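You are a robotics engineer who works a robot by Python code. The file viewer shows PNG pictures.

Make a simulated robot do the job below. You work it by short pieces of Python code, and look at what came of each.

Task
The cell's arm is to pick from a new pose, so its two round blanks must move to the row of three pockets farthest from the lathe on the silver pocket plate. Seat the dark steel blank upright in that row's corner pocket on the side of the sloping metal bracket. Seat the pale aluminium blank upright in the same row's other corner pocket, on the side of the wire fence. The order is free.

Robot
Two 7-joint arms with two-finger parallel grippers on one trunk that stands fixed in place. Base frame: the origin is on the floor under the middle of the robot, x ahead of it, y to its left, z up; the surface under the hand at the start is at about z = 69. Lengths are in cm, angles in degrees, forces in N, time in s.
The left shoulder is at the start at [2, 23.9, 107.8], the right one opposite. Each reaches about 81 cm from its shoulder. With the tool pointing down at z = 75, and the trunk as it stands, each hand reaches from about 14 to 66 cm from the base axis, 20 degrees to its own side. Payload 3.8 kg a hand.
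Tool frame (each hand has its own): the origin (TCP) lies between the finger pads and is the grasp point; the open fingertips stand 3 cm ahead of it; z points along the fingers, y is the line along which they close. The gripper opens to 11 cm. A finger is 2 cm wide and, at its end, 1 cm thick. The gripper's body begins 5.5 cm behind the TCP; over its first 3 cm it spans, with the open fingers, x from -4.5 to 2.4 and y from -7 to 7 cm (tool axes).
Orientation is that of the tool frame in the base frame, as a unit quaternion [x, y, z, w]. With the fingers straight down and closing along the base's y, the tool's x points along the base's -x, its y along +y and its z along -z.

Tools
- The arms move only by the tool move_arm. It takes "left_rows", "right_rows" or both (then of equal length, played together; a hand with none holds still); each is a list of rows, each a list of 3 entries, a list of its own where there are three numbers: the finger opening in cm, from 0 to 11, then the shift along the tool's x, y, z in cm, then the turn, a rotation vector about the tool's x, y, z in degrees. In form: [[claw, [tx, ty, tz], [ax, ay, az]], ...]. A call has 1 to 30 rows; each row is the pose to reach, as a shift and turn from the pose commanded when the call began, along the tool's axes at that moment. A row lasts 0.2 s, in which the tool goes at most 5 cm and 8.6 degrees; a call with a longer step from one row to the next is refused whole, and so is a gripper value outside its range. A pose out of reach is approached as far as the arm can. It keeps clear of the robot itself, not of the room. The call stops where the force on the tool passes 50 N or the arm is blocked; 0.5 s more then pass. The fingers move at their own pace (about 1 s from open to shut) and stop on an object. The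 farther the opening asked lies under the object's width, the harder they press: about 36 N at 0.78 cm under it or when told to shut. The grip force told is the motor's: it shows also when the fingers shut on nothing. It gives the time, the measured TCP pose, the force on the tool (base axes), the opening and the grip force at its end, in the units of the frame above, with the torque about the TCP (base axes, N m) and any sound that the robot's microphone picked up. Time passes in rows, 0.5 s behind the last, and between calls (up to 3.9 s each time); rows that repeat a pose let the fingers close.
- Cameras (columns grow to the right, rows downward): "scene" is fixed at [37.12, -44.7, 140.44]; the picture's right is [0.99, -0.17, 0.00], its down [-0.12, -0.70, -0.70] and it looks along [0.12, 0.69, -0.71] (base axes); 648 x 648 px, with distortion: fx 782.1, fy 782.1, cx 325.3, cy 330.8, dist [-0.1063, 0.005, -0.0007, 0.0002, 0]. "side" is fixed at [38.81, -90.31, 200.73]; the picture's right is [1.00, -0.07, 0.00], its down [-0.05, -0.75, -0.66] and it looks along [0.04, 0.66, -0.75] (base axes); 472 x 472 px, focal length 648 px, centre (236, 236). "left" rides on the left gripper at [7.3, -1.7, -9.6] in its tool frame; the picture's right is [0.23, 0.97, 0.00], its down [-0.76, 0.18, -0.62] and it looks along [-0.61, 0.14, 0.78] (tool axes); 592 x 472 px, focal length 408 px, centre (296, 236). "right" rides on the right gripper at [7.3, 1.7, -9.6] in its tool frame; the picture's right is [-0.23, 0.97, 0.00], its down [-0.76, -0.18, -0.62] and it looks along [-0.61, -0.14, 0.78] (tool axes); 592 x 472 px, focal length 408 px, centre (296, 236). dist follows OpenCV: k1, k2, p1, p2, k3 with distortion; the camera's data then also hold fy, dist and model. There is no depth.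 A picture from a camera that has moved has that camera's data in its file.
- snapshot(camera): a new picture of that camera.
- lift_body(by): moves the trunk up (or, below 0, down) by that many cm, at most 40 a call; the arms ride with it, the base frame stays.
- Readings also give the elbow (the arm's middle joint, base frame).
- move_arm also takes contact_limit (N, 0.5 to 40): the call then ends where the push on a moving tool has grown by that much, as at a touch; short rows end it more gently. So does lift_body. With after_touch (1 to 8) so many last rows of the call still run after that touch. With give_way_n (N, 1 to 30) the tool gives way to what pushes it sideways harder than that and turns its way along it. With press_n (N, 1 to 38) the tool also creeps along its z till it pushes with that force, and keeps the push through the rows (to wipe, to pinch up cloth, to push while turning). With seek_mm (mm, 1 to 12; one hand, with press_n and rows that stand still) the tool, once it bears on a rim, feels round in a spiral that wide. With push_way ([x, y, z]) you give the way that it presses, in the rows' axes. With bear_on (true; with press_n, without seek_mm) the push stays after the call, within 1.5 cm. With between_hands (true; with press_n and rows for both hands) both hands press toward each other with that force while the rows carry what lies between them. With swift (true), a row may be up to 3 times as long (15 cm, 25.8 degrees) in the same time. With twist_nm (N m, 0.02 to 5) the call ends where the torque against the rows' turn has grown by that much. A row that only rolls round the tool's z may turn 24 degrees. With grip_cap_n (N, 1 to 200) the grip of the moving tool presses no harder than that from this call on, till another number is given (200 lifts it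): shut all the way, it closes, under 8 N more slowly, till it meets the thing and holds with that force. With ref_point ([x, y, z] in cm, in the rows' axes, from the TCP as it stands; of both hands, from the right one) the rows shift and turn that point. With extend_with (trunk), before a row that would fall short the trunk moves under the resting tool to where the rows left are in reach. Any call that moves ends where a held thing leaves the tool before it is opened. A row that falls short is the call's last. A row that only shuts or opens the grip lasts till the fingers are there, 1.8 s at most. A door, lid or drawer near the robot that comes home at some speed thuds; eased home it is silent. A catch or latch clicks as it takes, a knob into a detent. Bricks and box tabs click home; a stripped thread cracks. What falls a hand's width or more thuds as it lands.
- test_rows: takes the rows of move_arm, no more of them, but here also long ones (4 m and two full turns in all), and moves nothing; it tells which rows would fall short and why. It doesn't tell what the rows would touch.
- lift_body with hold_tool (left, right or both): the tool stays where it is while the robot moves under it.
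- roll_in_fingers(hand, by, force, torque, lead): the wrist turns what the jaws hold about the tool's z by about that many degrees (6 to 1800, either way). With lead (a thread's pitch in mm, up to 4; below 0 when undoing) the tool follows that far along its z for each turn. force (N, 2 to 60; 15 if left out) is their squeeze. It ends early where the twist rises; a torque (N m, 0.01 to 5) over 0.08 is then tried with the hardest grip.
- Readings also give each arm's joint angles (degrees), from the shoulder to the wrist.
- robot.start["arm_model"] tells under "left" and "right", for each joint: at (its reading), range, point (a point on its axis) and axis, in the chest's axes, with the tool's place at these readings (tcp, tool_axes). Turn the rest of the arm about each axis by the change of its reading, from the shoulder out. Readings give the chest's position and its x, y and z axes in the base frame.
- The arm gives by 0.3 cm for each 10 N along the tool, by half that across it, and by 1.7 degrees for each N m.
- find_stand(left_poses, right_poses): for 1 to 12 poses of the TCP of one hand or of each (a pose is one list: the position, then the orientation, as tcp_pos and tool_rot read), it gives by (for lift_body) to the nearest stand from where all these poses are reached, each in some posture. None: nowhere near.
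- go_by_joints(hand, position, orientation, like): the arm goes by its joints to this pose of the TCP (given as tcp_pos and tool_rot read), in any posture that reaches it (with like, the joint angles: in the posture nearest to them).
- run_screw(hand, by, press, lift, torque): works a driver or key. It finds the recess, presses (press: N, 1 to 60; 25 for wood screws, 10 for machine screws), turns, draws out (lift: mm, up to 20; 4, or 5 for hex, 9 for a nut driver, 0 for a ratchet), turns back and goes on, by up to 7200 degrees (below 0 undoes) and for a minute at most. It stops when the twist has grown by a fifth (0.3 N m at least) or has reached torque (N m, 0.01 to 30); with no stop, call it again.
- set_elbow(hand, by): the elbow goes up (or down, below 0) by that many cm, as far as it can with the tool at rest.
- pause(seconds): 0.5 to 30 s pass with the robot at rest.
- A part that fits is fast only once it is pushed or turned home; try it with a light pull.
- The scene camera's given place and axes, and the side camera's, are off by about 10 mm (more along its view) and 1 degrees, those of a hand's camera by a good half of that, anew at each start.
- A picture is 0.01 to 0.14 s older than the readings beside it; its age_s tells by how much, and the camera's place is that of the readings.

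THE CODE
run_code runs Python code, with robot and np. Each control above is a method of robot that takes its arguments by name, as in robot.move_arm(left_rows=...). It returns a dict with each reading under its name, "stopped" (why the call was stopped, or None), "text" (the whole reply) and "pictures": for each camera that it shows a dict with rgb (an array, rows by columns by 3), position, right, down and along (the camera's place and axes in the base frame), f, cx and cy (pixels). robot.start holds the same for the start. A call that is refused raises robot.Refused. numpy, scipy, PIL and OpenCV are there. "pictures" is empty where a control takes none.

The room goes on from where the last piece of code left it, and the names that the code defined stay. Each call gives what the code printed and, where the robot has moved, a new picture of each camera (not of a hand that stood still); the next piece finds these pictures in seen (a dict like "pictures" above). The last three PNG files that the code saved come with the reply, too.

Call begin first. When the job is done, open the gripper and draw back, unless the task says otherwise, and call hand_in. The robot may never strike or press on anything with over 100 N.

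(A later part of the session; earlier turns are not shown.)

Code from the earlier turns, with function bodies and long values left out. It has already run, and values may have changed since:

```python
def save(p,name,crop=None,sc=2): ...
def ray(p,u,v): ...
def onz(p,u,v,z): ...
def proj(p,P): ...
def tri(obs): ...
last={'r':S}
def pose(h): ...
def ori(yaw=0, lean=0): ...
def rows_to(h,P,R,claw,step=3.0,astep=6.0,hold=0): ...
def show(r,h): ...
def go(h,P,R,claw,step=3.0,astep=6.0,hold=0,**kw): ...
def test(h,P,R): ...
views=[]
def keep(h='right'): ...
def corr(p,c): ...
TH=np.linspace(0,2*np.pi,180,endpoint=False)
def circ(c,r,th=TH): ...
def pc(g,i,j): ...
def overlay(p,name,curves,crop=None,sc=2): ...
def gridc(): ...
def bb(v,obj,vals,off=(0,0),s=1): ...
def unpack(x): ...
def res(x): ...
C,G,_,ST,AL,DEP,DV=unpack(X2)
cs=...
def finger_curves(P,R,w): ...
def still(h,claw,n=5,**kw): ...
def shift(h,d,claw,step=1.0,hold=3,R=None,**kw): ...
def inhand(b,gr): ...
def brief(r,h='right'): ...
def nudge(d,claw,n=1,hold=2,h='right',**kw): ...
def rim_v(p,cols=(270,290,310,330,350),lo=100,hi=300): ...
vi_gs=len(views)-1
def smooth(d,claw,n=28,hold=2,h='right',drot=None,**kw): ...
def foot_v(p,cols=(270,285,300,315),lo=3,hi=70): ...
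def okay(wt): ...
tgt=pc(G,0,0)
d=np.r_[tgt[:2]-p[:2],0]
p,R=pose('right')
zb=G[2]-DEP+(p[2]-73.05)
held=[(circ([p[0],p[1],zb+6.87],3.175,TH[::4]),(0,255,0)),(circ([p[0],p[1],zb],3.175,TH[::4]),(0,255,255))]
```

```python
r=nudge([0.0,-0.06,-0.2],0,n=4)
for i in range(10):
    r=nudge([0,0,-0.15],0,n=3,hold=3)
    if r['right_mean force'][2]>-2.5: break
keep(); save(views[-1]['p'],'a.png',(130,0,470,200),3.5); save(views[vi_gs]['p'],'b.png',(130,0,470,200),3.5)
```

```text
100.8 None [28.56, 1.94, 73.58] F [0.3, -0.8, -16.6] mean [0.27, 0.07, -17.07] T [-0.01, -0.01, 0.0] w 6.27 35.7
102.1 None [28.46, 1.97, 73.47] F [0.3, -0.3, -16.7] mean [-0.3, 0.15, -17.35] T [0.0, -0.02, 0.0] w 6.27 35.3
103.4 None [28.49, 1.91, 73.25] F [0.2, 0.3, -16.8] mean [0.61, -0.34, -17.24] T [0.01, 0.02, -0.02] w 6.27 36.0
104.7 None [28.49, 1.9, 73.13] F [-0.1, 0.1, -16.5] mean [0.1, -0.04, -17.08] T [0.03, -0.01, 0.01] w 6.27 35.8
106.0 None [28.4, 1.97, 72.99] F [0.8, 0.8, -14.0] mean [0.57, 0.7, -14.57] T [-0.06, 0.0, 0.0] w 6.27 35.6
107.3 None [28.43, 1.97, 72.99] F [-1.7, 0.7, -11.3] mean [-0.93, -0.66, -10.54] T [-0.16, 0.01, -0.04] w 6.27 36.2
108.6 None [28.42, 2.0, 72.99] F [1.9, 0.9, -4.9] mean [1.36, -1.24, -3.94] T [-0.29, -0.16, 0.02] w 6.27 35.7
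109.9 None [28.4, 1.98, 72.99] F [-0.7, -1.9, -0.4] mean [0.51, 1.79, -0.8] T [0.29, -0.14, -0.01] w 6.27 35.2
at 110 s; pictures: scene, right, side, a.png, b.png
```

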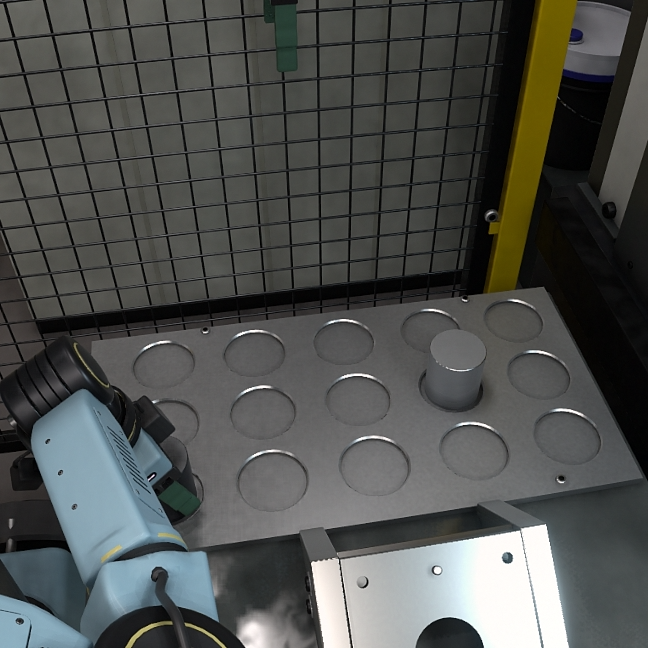

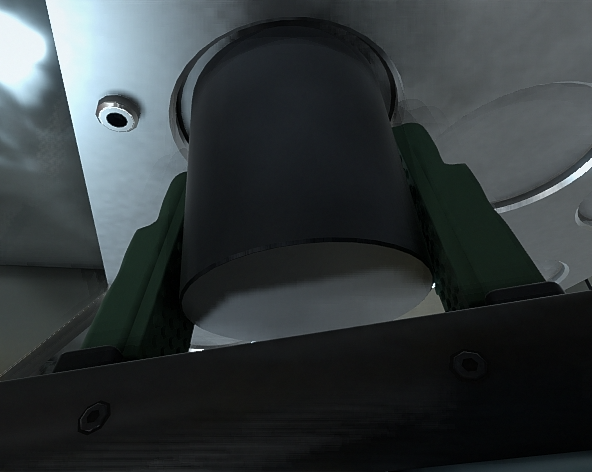

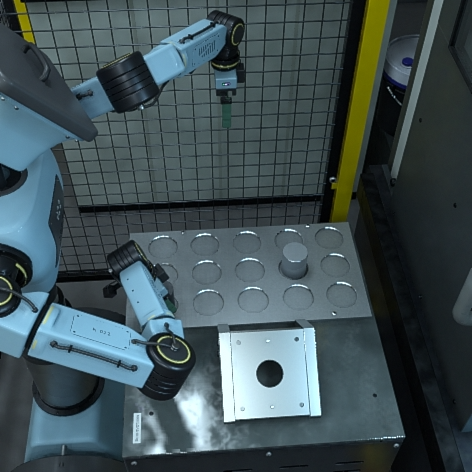

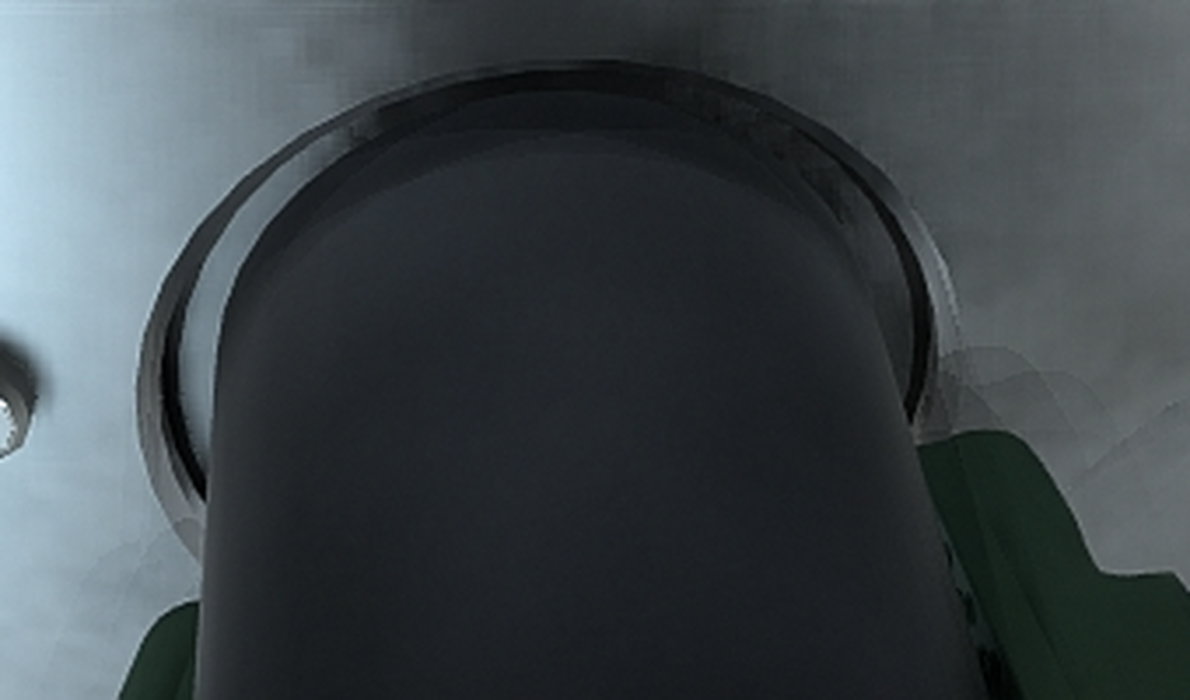

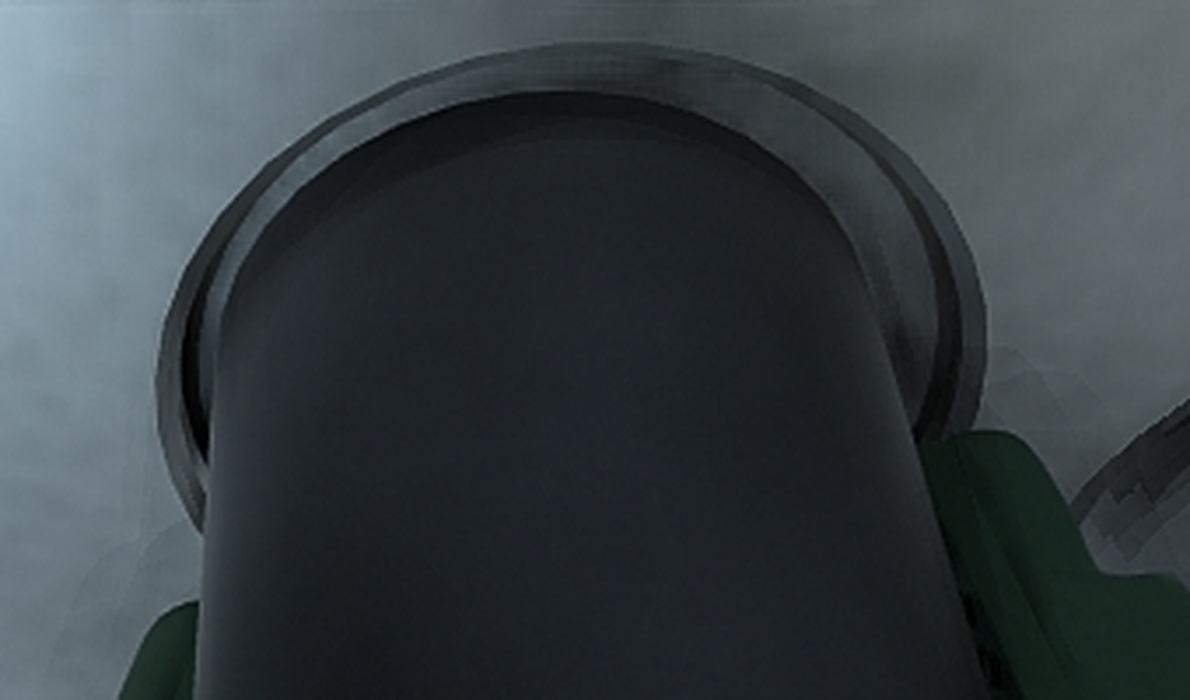

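```python
r=smooth([0,0,0.75],0,n=20)
r=smooth([0.24,0.10,0],0,n=10)
for i in range(8):
    r=nudge([0,0,-0.15],0,n=3,hold=3)
    if r['right_mean force'][2]>-2.5: break
keep(); save(views[-1]['p'],'a.png',(130,0,470,200),3.5)
```

```text
115.0 None [28.45, 2.0, 73.14] F [-0.5, -0.8, -17.7] mean [-0.17, -0.1, -16.92] T [0.0, -0.04, -0.02] w 6.27 35.7
117.5 None [28.82, 2.02, 73.12] F [0.4, 0.6, -17.3] mean [-0.22, 0.02, -16.9] T [0.0, -0.04, 0.0] w 6.27 35.7
118.8 None [28.77, 1.96, 73.12] F [-0.5, -0.7, -18.0] mean [0.32, 0.16, -16.81] T [-0.02, 0.0, 0.01] w 6.27 35.9
120.1 None [28.78, 2.04, 72.92] F [1.2, -1.3, -10.9] mean [0.79, -1.01, -10.94] T [0.06, 0.13, 0.05] w 6.27 35.3
121.4 None [28.77, 2.06, 72.92] F [2.4, -1.3, -6.0] mean [1.18, -1.03, -6.73] T [0.21, 0.06, 0.0] w 6.27 35.9
122.7 None [28.75, 2.07, 72.92] F [-1.7, -1.1, -1.1] mean [0.3, -1.34, -0.89] T [-0.23, -0.34, -0.04] w 6.27 36.0
at 123 s; pictures: scene, side, a.png
```

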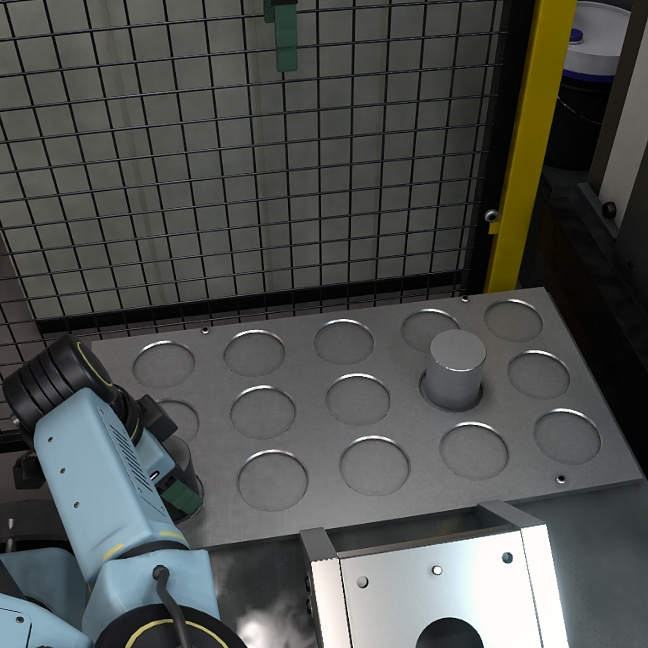

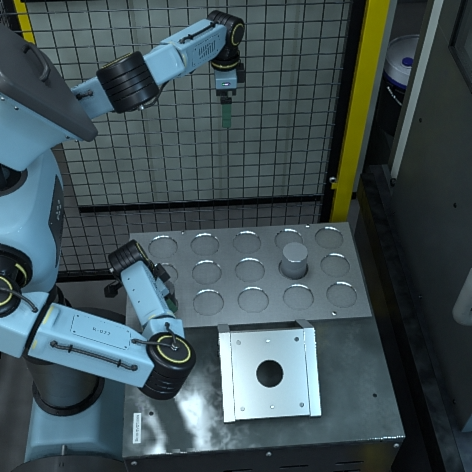

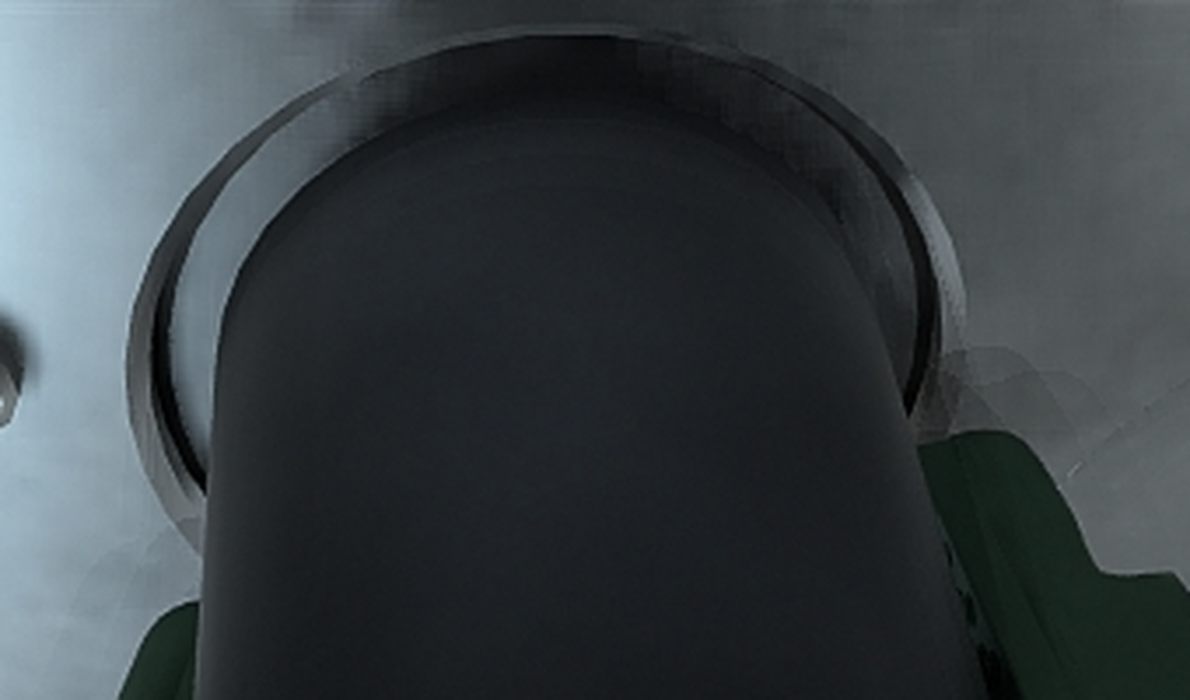

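```python
r=robot.move_arm(right_rows=[[w,[0,0,0],[0,0,0]] for w in (5.8,6.2,6.6,7.2,8,8.8,8.8,8.8)]); last['r']=r; brief(r)
r=shift('right',[0,0,11],8.8,step=1.0,contact_limit=6); keep()
for yaw,lean in [(31,25),(31,28),(25,28),(25,25),(20,28),(31,31)]:
    R=ori(yaw,lean)
    p,R0=pose('right')
    rows=rows_to('right',[61.9,11.22,83],R,8.4,4.5,8)
    t=R0.inv().apply(np.array([61.9,11.22,73.2])-p); t0=np.array(rows[-1][1])
    rows+=[[8.4,(t0+(t-t0)*i/4).tolist(),rows[-1][2]] for i in range(1,5)]
    print(yaw,lean,robot.test_rows(right_rows=rows)['text'])
```

```text
125.3 None [28.73, 1.97, 73.03] F [0.5, 0.4, 0.7] mean [0.19, -0.2, -3.96] T [0.02, -0.02, -0.02] w 8.79 0.1
t 130.6 stop None pos [28.75, 1.97, 83.63] rot [-0.237, 0.956, 0.044, 0.168] F [-0.3, 0.6, 0.5] T [0.0, 0.01, 0.03] w 8.79 gf 0.0 elbow [32.94, -29.62, 100.86] q [76.4, 14.9, -93.3, 129.8, -124.4, 91.7, -93.9] chest [-0.01, 0.04, 108.11]
mean [-0.16, -0.16, 0.36]
31 25 right hand would fall short: row 9, 10, 11, 12 (row 9: the arm would meet the robot's body; short by 0.5 cm and 0.0 degrees; the last pose is in reach with the trunk moved by -10.0 cm; with extend_with the robot looks for a place from which the rows are in reach)
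31 28 right hand would fall short: row 11, 12 (row 11: the arm would meet the robot's body; short by 1.4 cm and 0.0 degrees; the last pose is in reach with the trunk moved by -5.0 cm; with extend_with the robot looks for a place from which the rows are in reach)
25 28 right hand would fall short: row 11, 12 (row 11: the arm would meet the robot's body; short by 1.7 cm and 0.0 degrees; the last pose is in reach with the trunk moved by -5.0 cm; with extend_with the robot looks for a place from which the rows are in reach)
25 25 right hand would fall short: row 9, 10, 11, 12 (row 9: the arm would meet the robot's body; short by 0.8 cm and 0.0 degrees; the last pose is in reach with the trunk moved by -10.0 cm; with extend_with the robot looks for a place from which the rows are in reach)
20 28 right hand would fall short: row 11, 12 (row 11: the arm would meet the robot's body; short by 2.4 cm and 0.0 degrees; the last pose is in reach with the trunk moved by -5.0 cm; with extend_with the robot looks for a place from which the rows are in reach)
31 31 right hand would fall short: row 12 (row 12: the arm would meet the robot's body; short by 1.1 cm and 0.0 degrees; the last pose is in reach with the trunk moved by -5.0 cm; with extend_with the robot looks for a place from which the rows are in reach)
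at 131 s; pictures: scene, right, side
```

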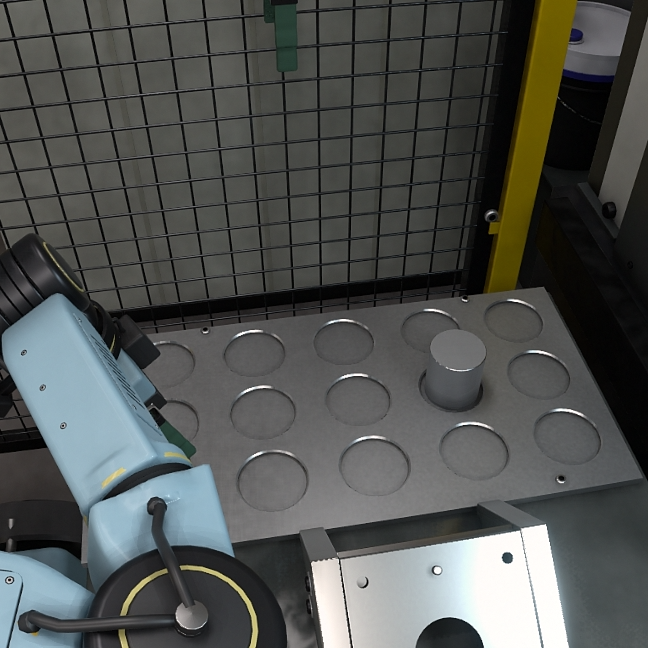

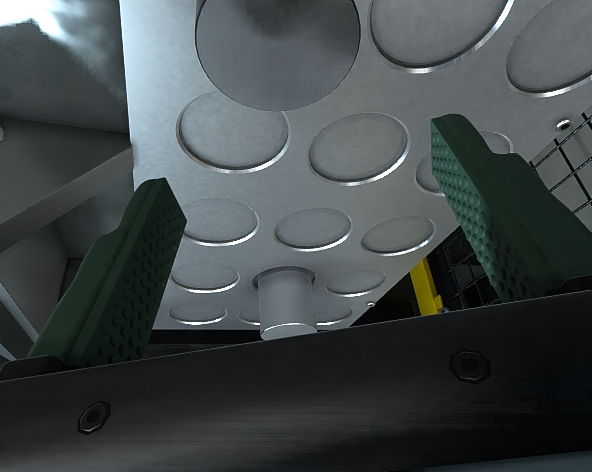

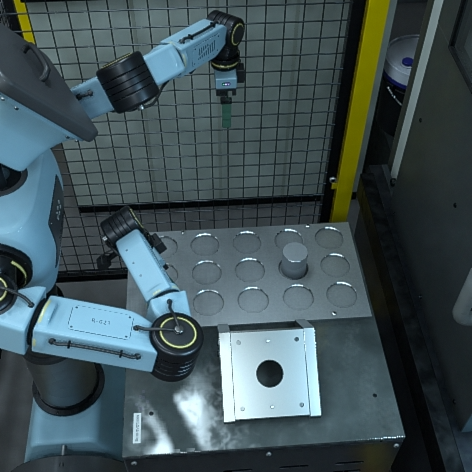

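```python
RA=ori(31,28)
r=go('right',[40,4,90],RA,8.8,step=2,hold=1)
r=go('right',[54,7,92],RA,8.8,step=2,hold=2)
r=robot.lift_body(by=-9,contact_limit=10); last['r']=r; show(r,'right'); show(r,'left')
r=still('right',8.8,3); keep()
for yaw,lean in [(31,24),(31,26),(31,28),(27,26),(35,28)]:
    R=ori(yaw,lean)
    p,R0=pose('right')
    rows=rows_to('right',[61.9,11.22,81],R,8.4,4.5,8)
    t=R0.inv().apply(np.array([61.9,11.22,73.0])-p); t0=np.array(rows[-1][1])
    rows+=[[8.4,(t0+(t-t0)*i/4).tolist(),rows[-1][2]] for i in range(1,5)]
    print(yaw,lean,robot.test_rows(right_rows=rows)['text'])
overlay(corr(views[-1]['p'],C),'a.png',cs,None,2)
```

```text
t 132.4 stop None pos [39.94, 3.94, 90.04] rot [-0.262, 0.934, 0.065, 0.233] F [-0.2, -0.3, 0.5] T [-0.02, 0.02, 0.03] w 8.79 gf 0.1 elbow [33.57, -30.63, 104.74] q [83.9, 16.9, -86.1, 115.3, -120.2, 83.2, -112.9] chest [0.1, 0.06, 107.79]
t 134.5 stop None pos [53.97, 7.06, 91.94] rot [-0.259, 0.935, 0.065, 0.233] F [-0.1, -0.5, 0.8] T [-0.02, 0.02, -0.01] w 8.79 gf 0.1 elbow [34.04, -24.63, 106.21] q [86.8, 6.9, -83.9, 79.0, -112.9, 73.9, -137.2] chest [0.1, 0.06, 107.79]
t 140.6 stop None pos [54.03, 7.05, 82.97] rot [-0.259, 0.935, 0.065, 0.234] F [-0.2, -0.2, 0.3] T [0.01, 0.03, 0.02] w 8.79 gf 0.1 elbow [34.41, -24.76, 97.47] q [85.7, 6.8, -83.2, 79.1, -114.0, 74.2, -137.4] chest [-0.11, -0.01, 99.3]
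t 140.6 stop None pos [46.22, 35.78, 95.08] rot [0.0, 1.0, -0.001, 0.0] F [-0.6, -0.1, -0.1] T [0.0, 0.03, 0.02] w 10.98 gf 0.1 elbow [26.88, 13.32, 117.8] q [129.3, -23.5, 120.4, 90.0, -126.1, -79.9, -53.5] chest [-0.11, -0.01, 99.3]
t 141.3 stop None pos [54.03, 7.04, 82.97] rot [-0.259, 0.935, 0.065, 0.234] F [0.6, 0.2, 0.7] T [0.0, 0.02, -0.01] w 8.79 gf 0.0 elbow [34.41, -24.76, 97.47] q [85.7, 6.8, -83.2, 79.0, -114.0, 74.2, -137.4] chest [-0.11, -0.01, 99.3]
mean [0.02, -0.15, -0.01]
31 24 right hand would fall short: row 7 (row 7: the arm would meet the robot's body; short by 1.0 cm and 0.0 degrees; the last pose is in reach with the trunk moved by -5.0 cm; with extend_with the robot looks for a place from which the rows are in reach)
31 26 every row is in reach
31 28 every row is in reach
27 26 every row is in reach
35 28 every row is in reach
at 141 s; pictures: scene, right, left, side, a.png
```

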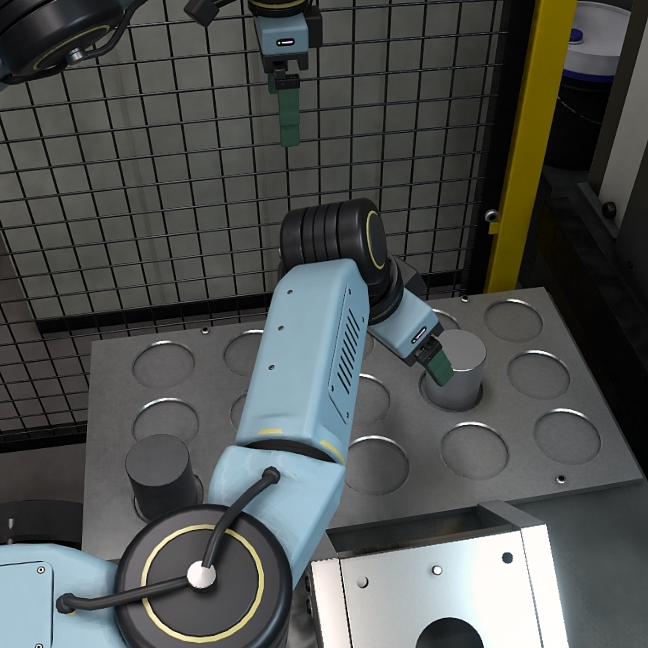

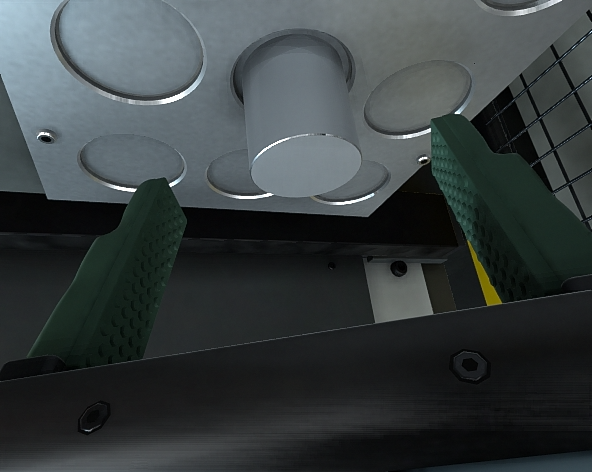

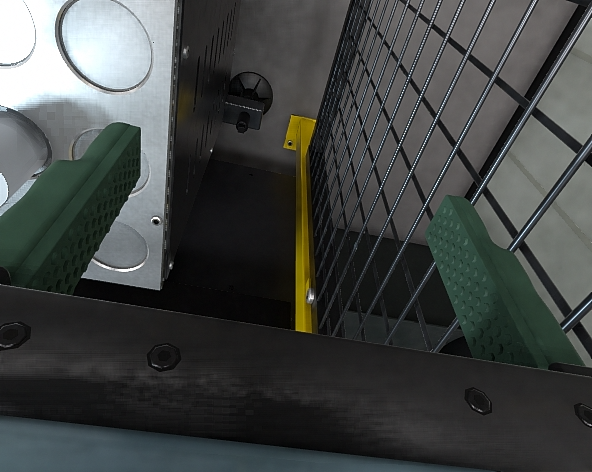

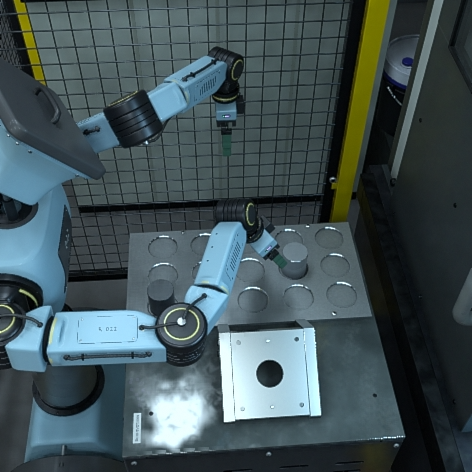

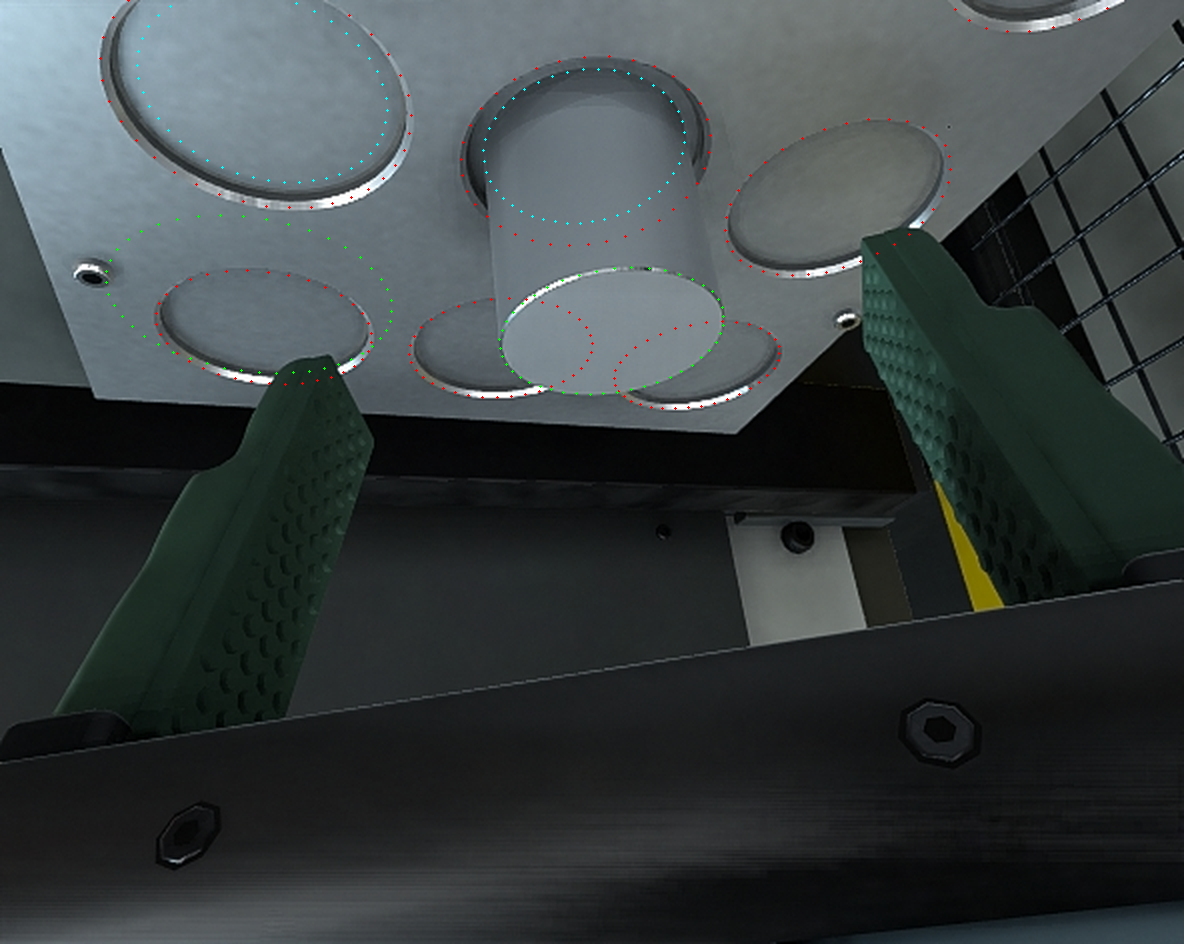

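```python
r=go('right',[61.95,11.24,81],RA,8.8,step=1.5,hold=3); keep()
overlay(corr(views[-1]['p'],C),'a.png',cs,None,2)
r=go('right',[61.95,11.24,73.2],RA,8.8,step=0.8,hold=3,contact_limit=5); keep()
overlay(corr(views[-1]['p'],C),'b.png',cs,None,2)
```

```text
t 143.4 stop None pos [61.96, 11.38, 80.96] rot [-0.258, 0.935, 0.065, 0.233] F [0.8, 0.4, -0.2] T [-0.02, 0.0, 0.04] w 8.79 gf 0.0 elbow [32.52, -14.24, 97.47] q [85.4, -12.4, -82.0, 37.8, -109.4, 65.5, -159.3] chest [-0.11, -0.0, 99.3]
t 147.3 stop None pos [61.92, 11.15, 73.18] rot [-0.259, 0.935, 0.065, 0.233] F [-0.3, -0.3, 0.0] T [-0.01, 0.0, -0.03] w 8.79 gf 0.1 elbow [31.92, -13.12, 93.45] q [78.4, -14.4, -85.1, 32.1, -111.3, 57.8, -161.3] chest [-0.11, -0.01, 99.3]
at 147 s; pictures: scene, right, side, a.png, b.png
```

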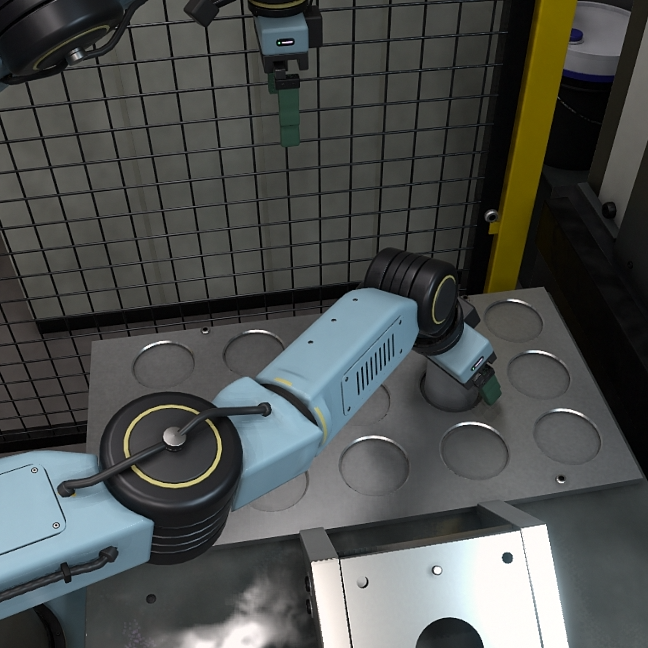

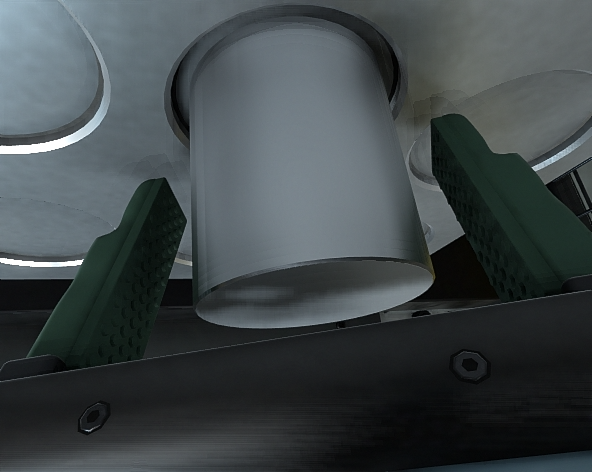

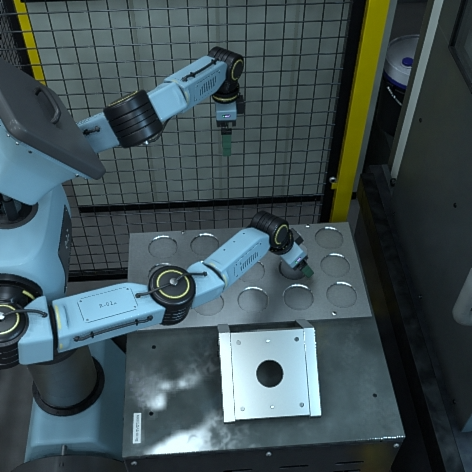

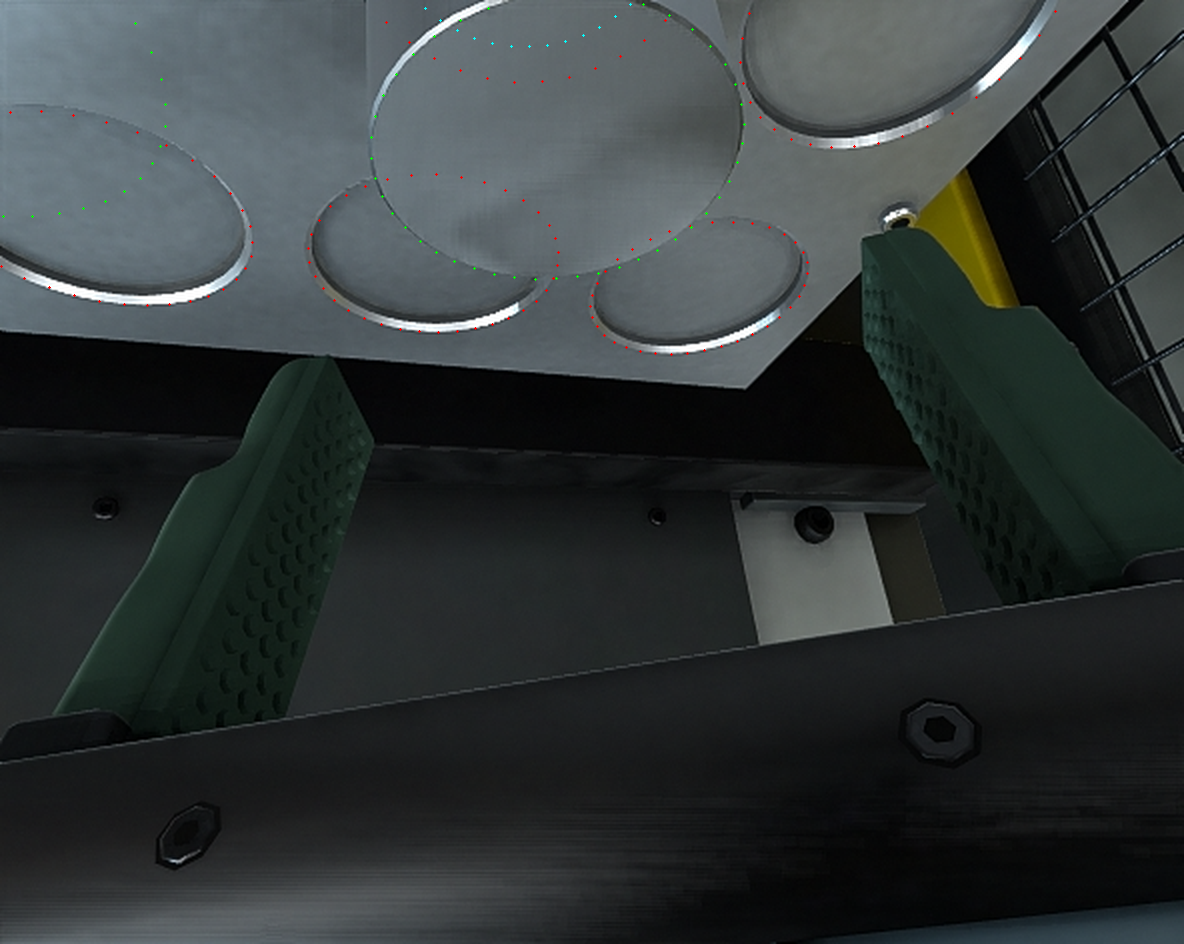

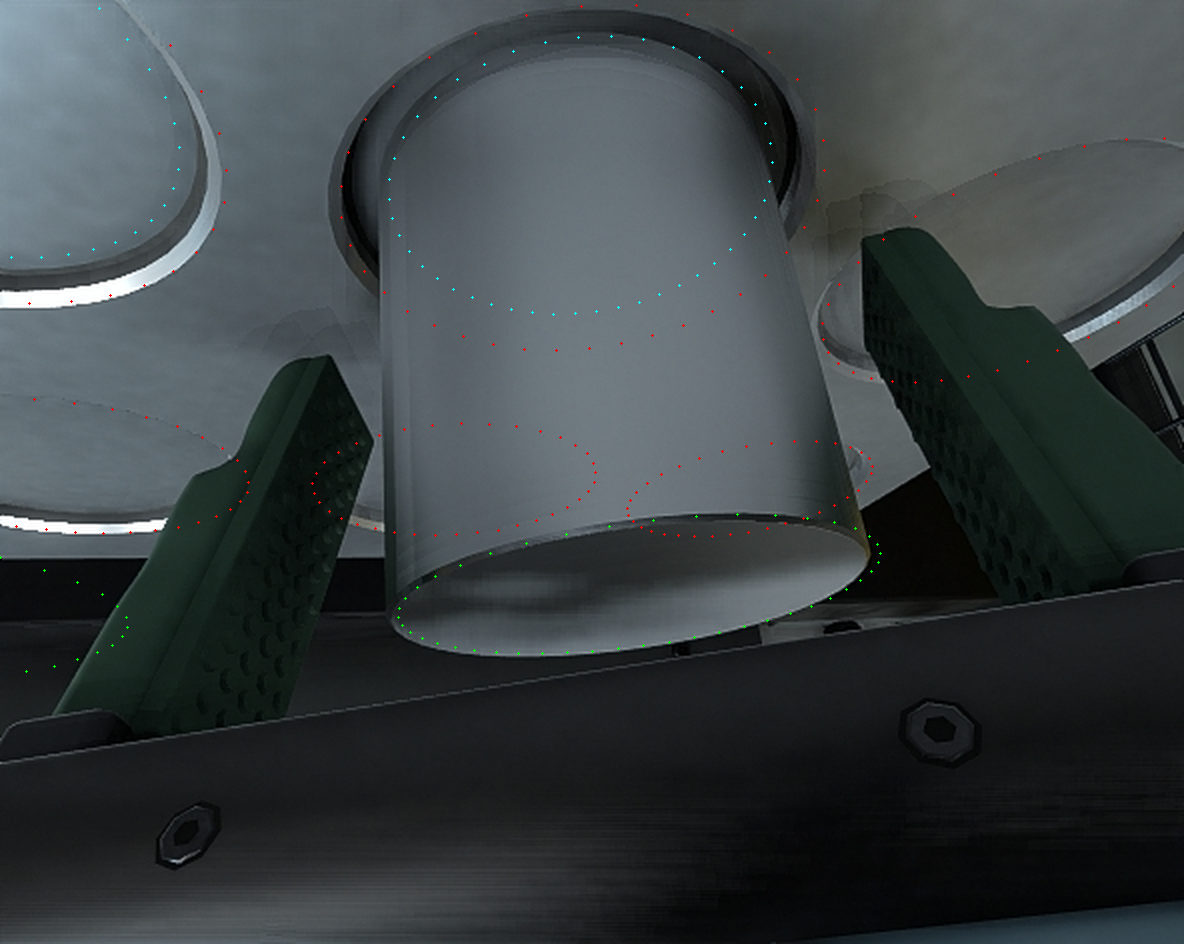

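```python
r=robot.move_arm(right_rows=[[w,[0,0,0],[0,0,0]] for w in (8.0,7.3,6.8,6.5,6.2,5.8,5.0,4.0,0,0,0)]); last['r']=r; brief(r)
keep(); GRASP_A=pose('right'); vi_ga=len(views)-1
r=smooth([0,0,0.5],0,n=14)
r=smooth([0,0,1.6],0,n=28); keep()
save(views[vi_ga]['p'],'a.png',(130,0,470,350),3); save(views[-1]['p'],'b.png',(130,0,470,350),3)
tA=pc(G,0,2)
test('right',[tA[0],tA[1],75.2],RA); test('right',[tA[0],tA[1],73.0],RA); test('right',[tA[0],tA[1],73.0],ori(45,28))
```

```text
150.2 None [61.94, 11.13, 73.19] F [-0.4, 0.0, 0.6] mean [-0.29, 0.17, 0.12] T [0.0, 0.0, -0.01] w 6.3 35.8
153.5 None [61.97, 11.1, 73.49] F [-0.6, -0.1, -5.7] mean [0.2, -0.12, -6.19] T [0.02, 0.01, -0.02] w 6.3 35.2
159.6 None [62.07, 11.15, 75.17] F [-0.3, -0.3, -6.5] mean [-0.13, -0.18, -5.66] T [-0.01, -0.02, 0.01] w 6.3 35.1
right [np.float64(28.497472625828067), np.float64(20.448525263156707), 75.2] every row is in reach
right [np.float64(28.497472625828067), np.float64(20.448525263156707), 73.0] every row is in reach
right [np.float64(28.497472625828067), np.float64(20.448525263156707), 73.0] every row is in reach
at 160 s; pictures: scene, right, side, a.png, b.png
```

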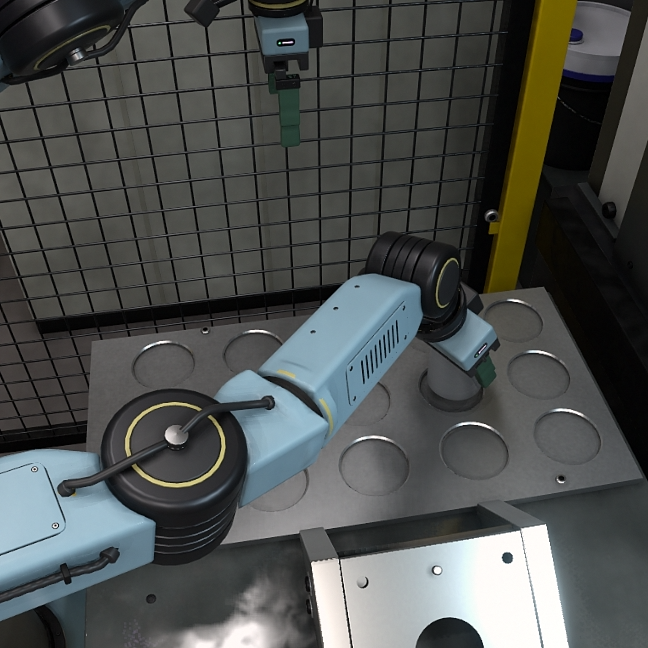

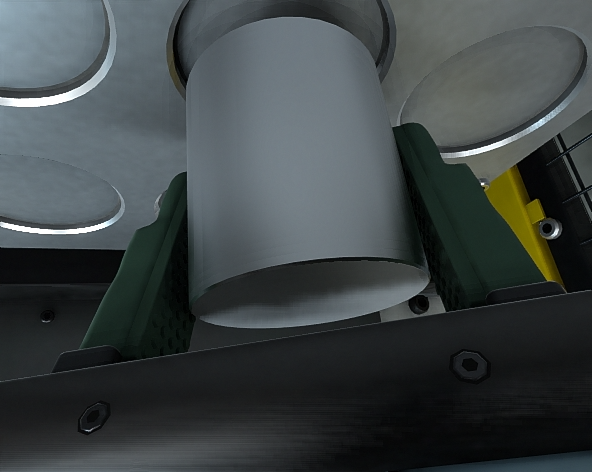

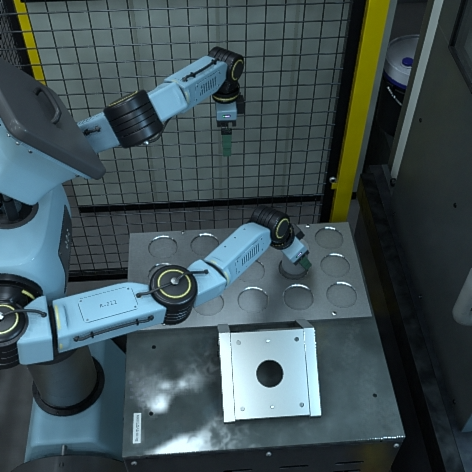

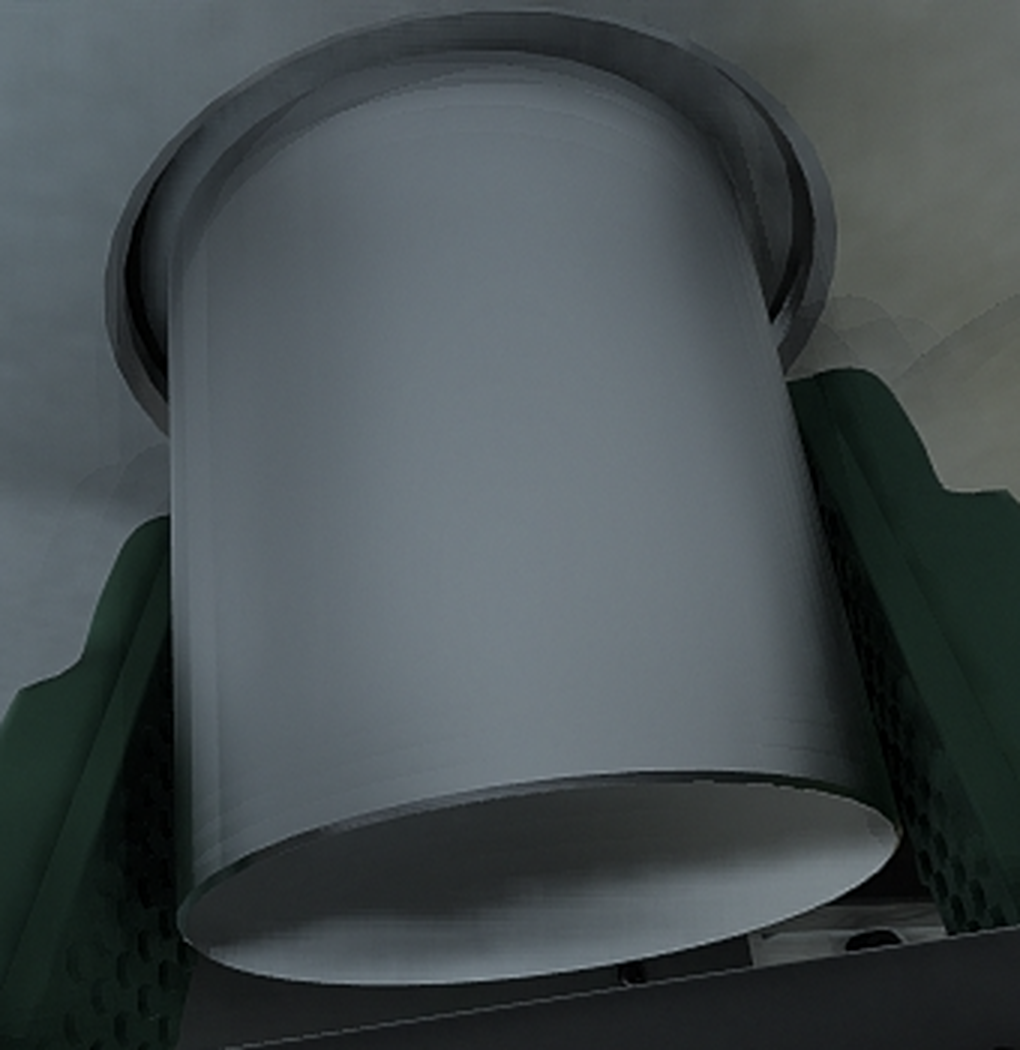

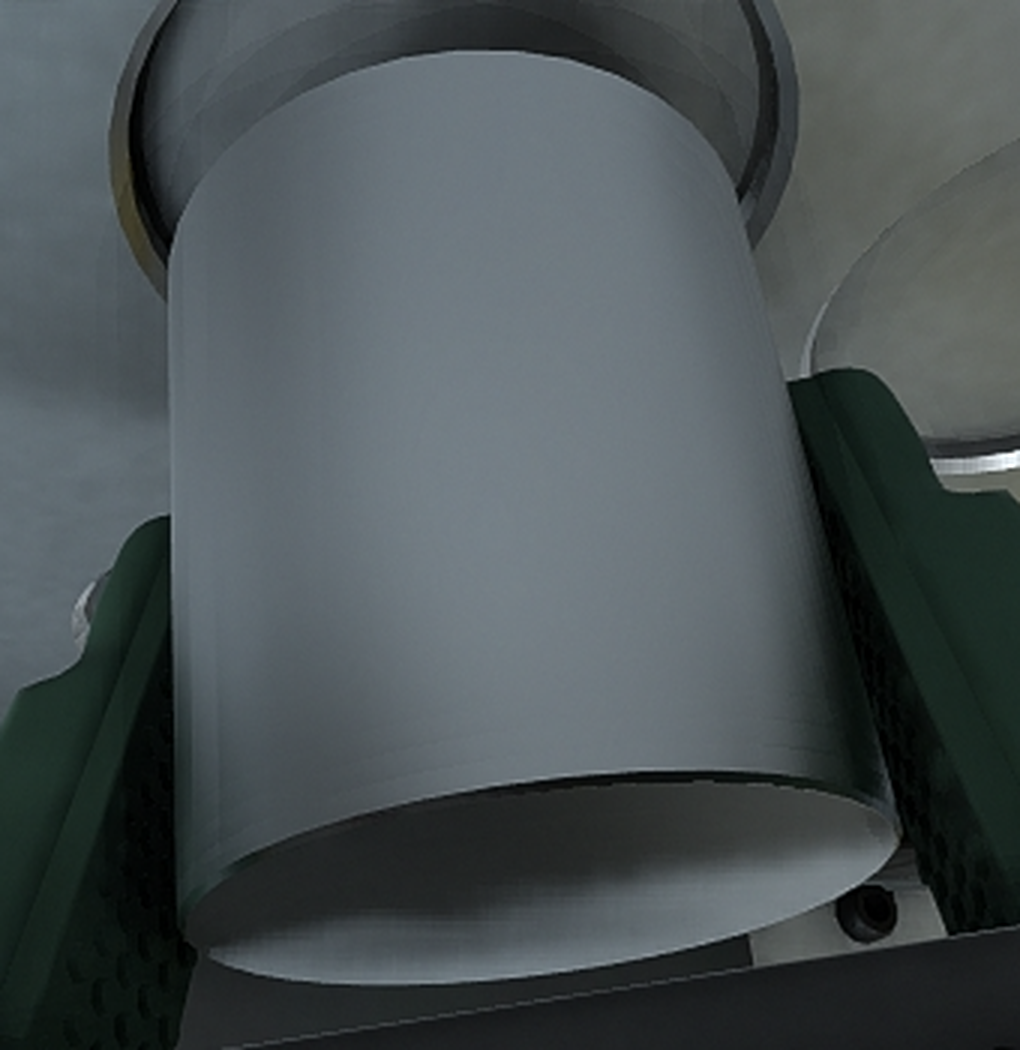

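```python
r=smooth([-1,0.3,0.7],0,n=16)
p,R=pose('right'); d=np.r_[tA[:2]+[0.1,0.05]-p[:2],0]
for i in range(3):
    r=smooth(d/4,0)
    if not okay(5.9): print('CHECK'); break
```

```text
163.3 None [60.89, 11.4, 75.95] F [0.2, 0.0, -5.3] mean [-0.03, 0.08, -5.73] T [-0.04, -0.02, -0.01] w 6.3 36.1
169.4 None [52.96, 13.62, 76.05] F [-0.5, -0.8, -5.6] mean [0.21, -0.05, -6.1] T [-0.02, -0.01, 0.01] w 6.3 35.8
  elbow [32.89, -18.58, 93.56] rot [-0.259, 0.935, 0.065, 0.233]
175.5 None [44.85, 15.9, 75.91] F [0.6, -0.2, -4.3] mean [0.14, 0.23, -6.0] T [0.02, 0.05, 0.02] w 6.3 35.6
  elbow [33.4, -18.52, 93.29] rot [-0.259, 0.935, 0.065, 0.233]
181.6 None [36.77, 18.06, 75.98] F [0.9, 0.7, -4.8] mean [0.25, -0.14, -5.85] T [0.01, 0.02, -0.01] w 6.3 35.4
  elbow [32.7, -16.14, 92.81] rot [-0.259, 0.935, 0.065, 0.233]
at 182 s; pictures: scene, right, side
```

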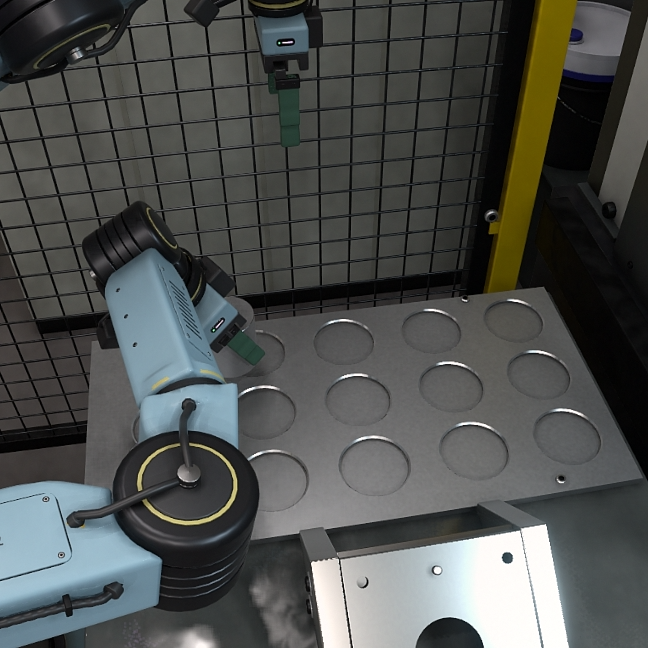

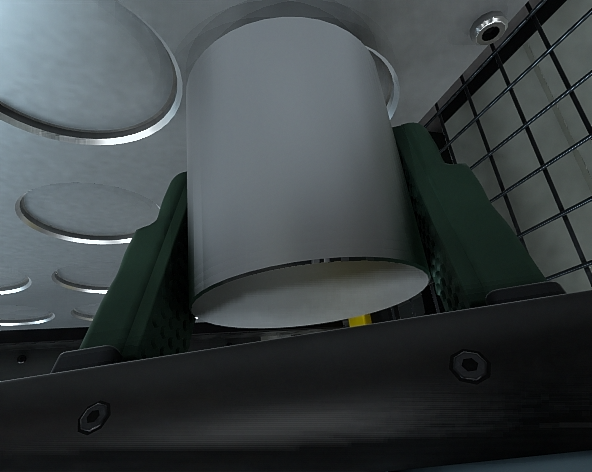

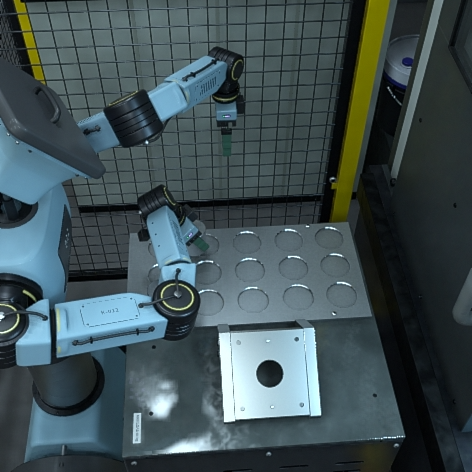

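```python
p,R=pose('right'); r=smooth(np.r_[tA[:2]+[0.1,0.05]-p[:2],0],0); okay(5.9)
p,R=pose('right'); r=smooth(np.r_[tA[:2]+[0.1,0.05]-p[:2],74.0-p[2]],0,n=20); okay(5.9)
keep()
overlay(corr(views[-1]['p'],C),'a.png',gridc(),(130,0,470,200),3.5)
save(views[vi_ga]['p'],'b.png',(130,0,470,200),3.5)
```

```text
187.7 None [28.63, 20.62, 75.95] F [0.4, 0.4, -6.1] mean [0.01, -0.28, -5.57] T [-0.01, 0.03, 0.03] w 6.3 35.9
  elbow [31.4, -12.09, 92.06] rot [-0.259, 0.935, 0.065, 0.233]
192.2 None [28.51, 20.54, 74.01] F [0.2, 1.2, -7.1] mean [0.02, 0.33, -6.0] T [-0.03, 0.03, 0.02] w 6.3 35.7
  elbow [31.12, -12.38, 90.93] rot [-0.259, 0.935, 0.065, 0.233]
at 192 s; pictures: scene, right, side, a.png, b.png
```

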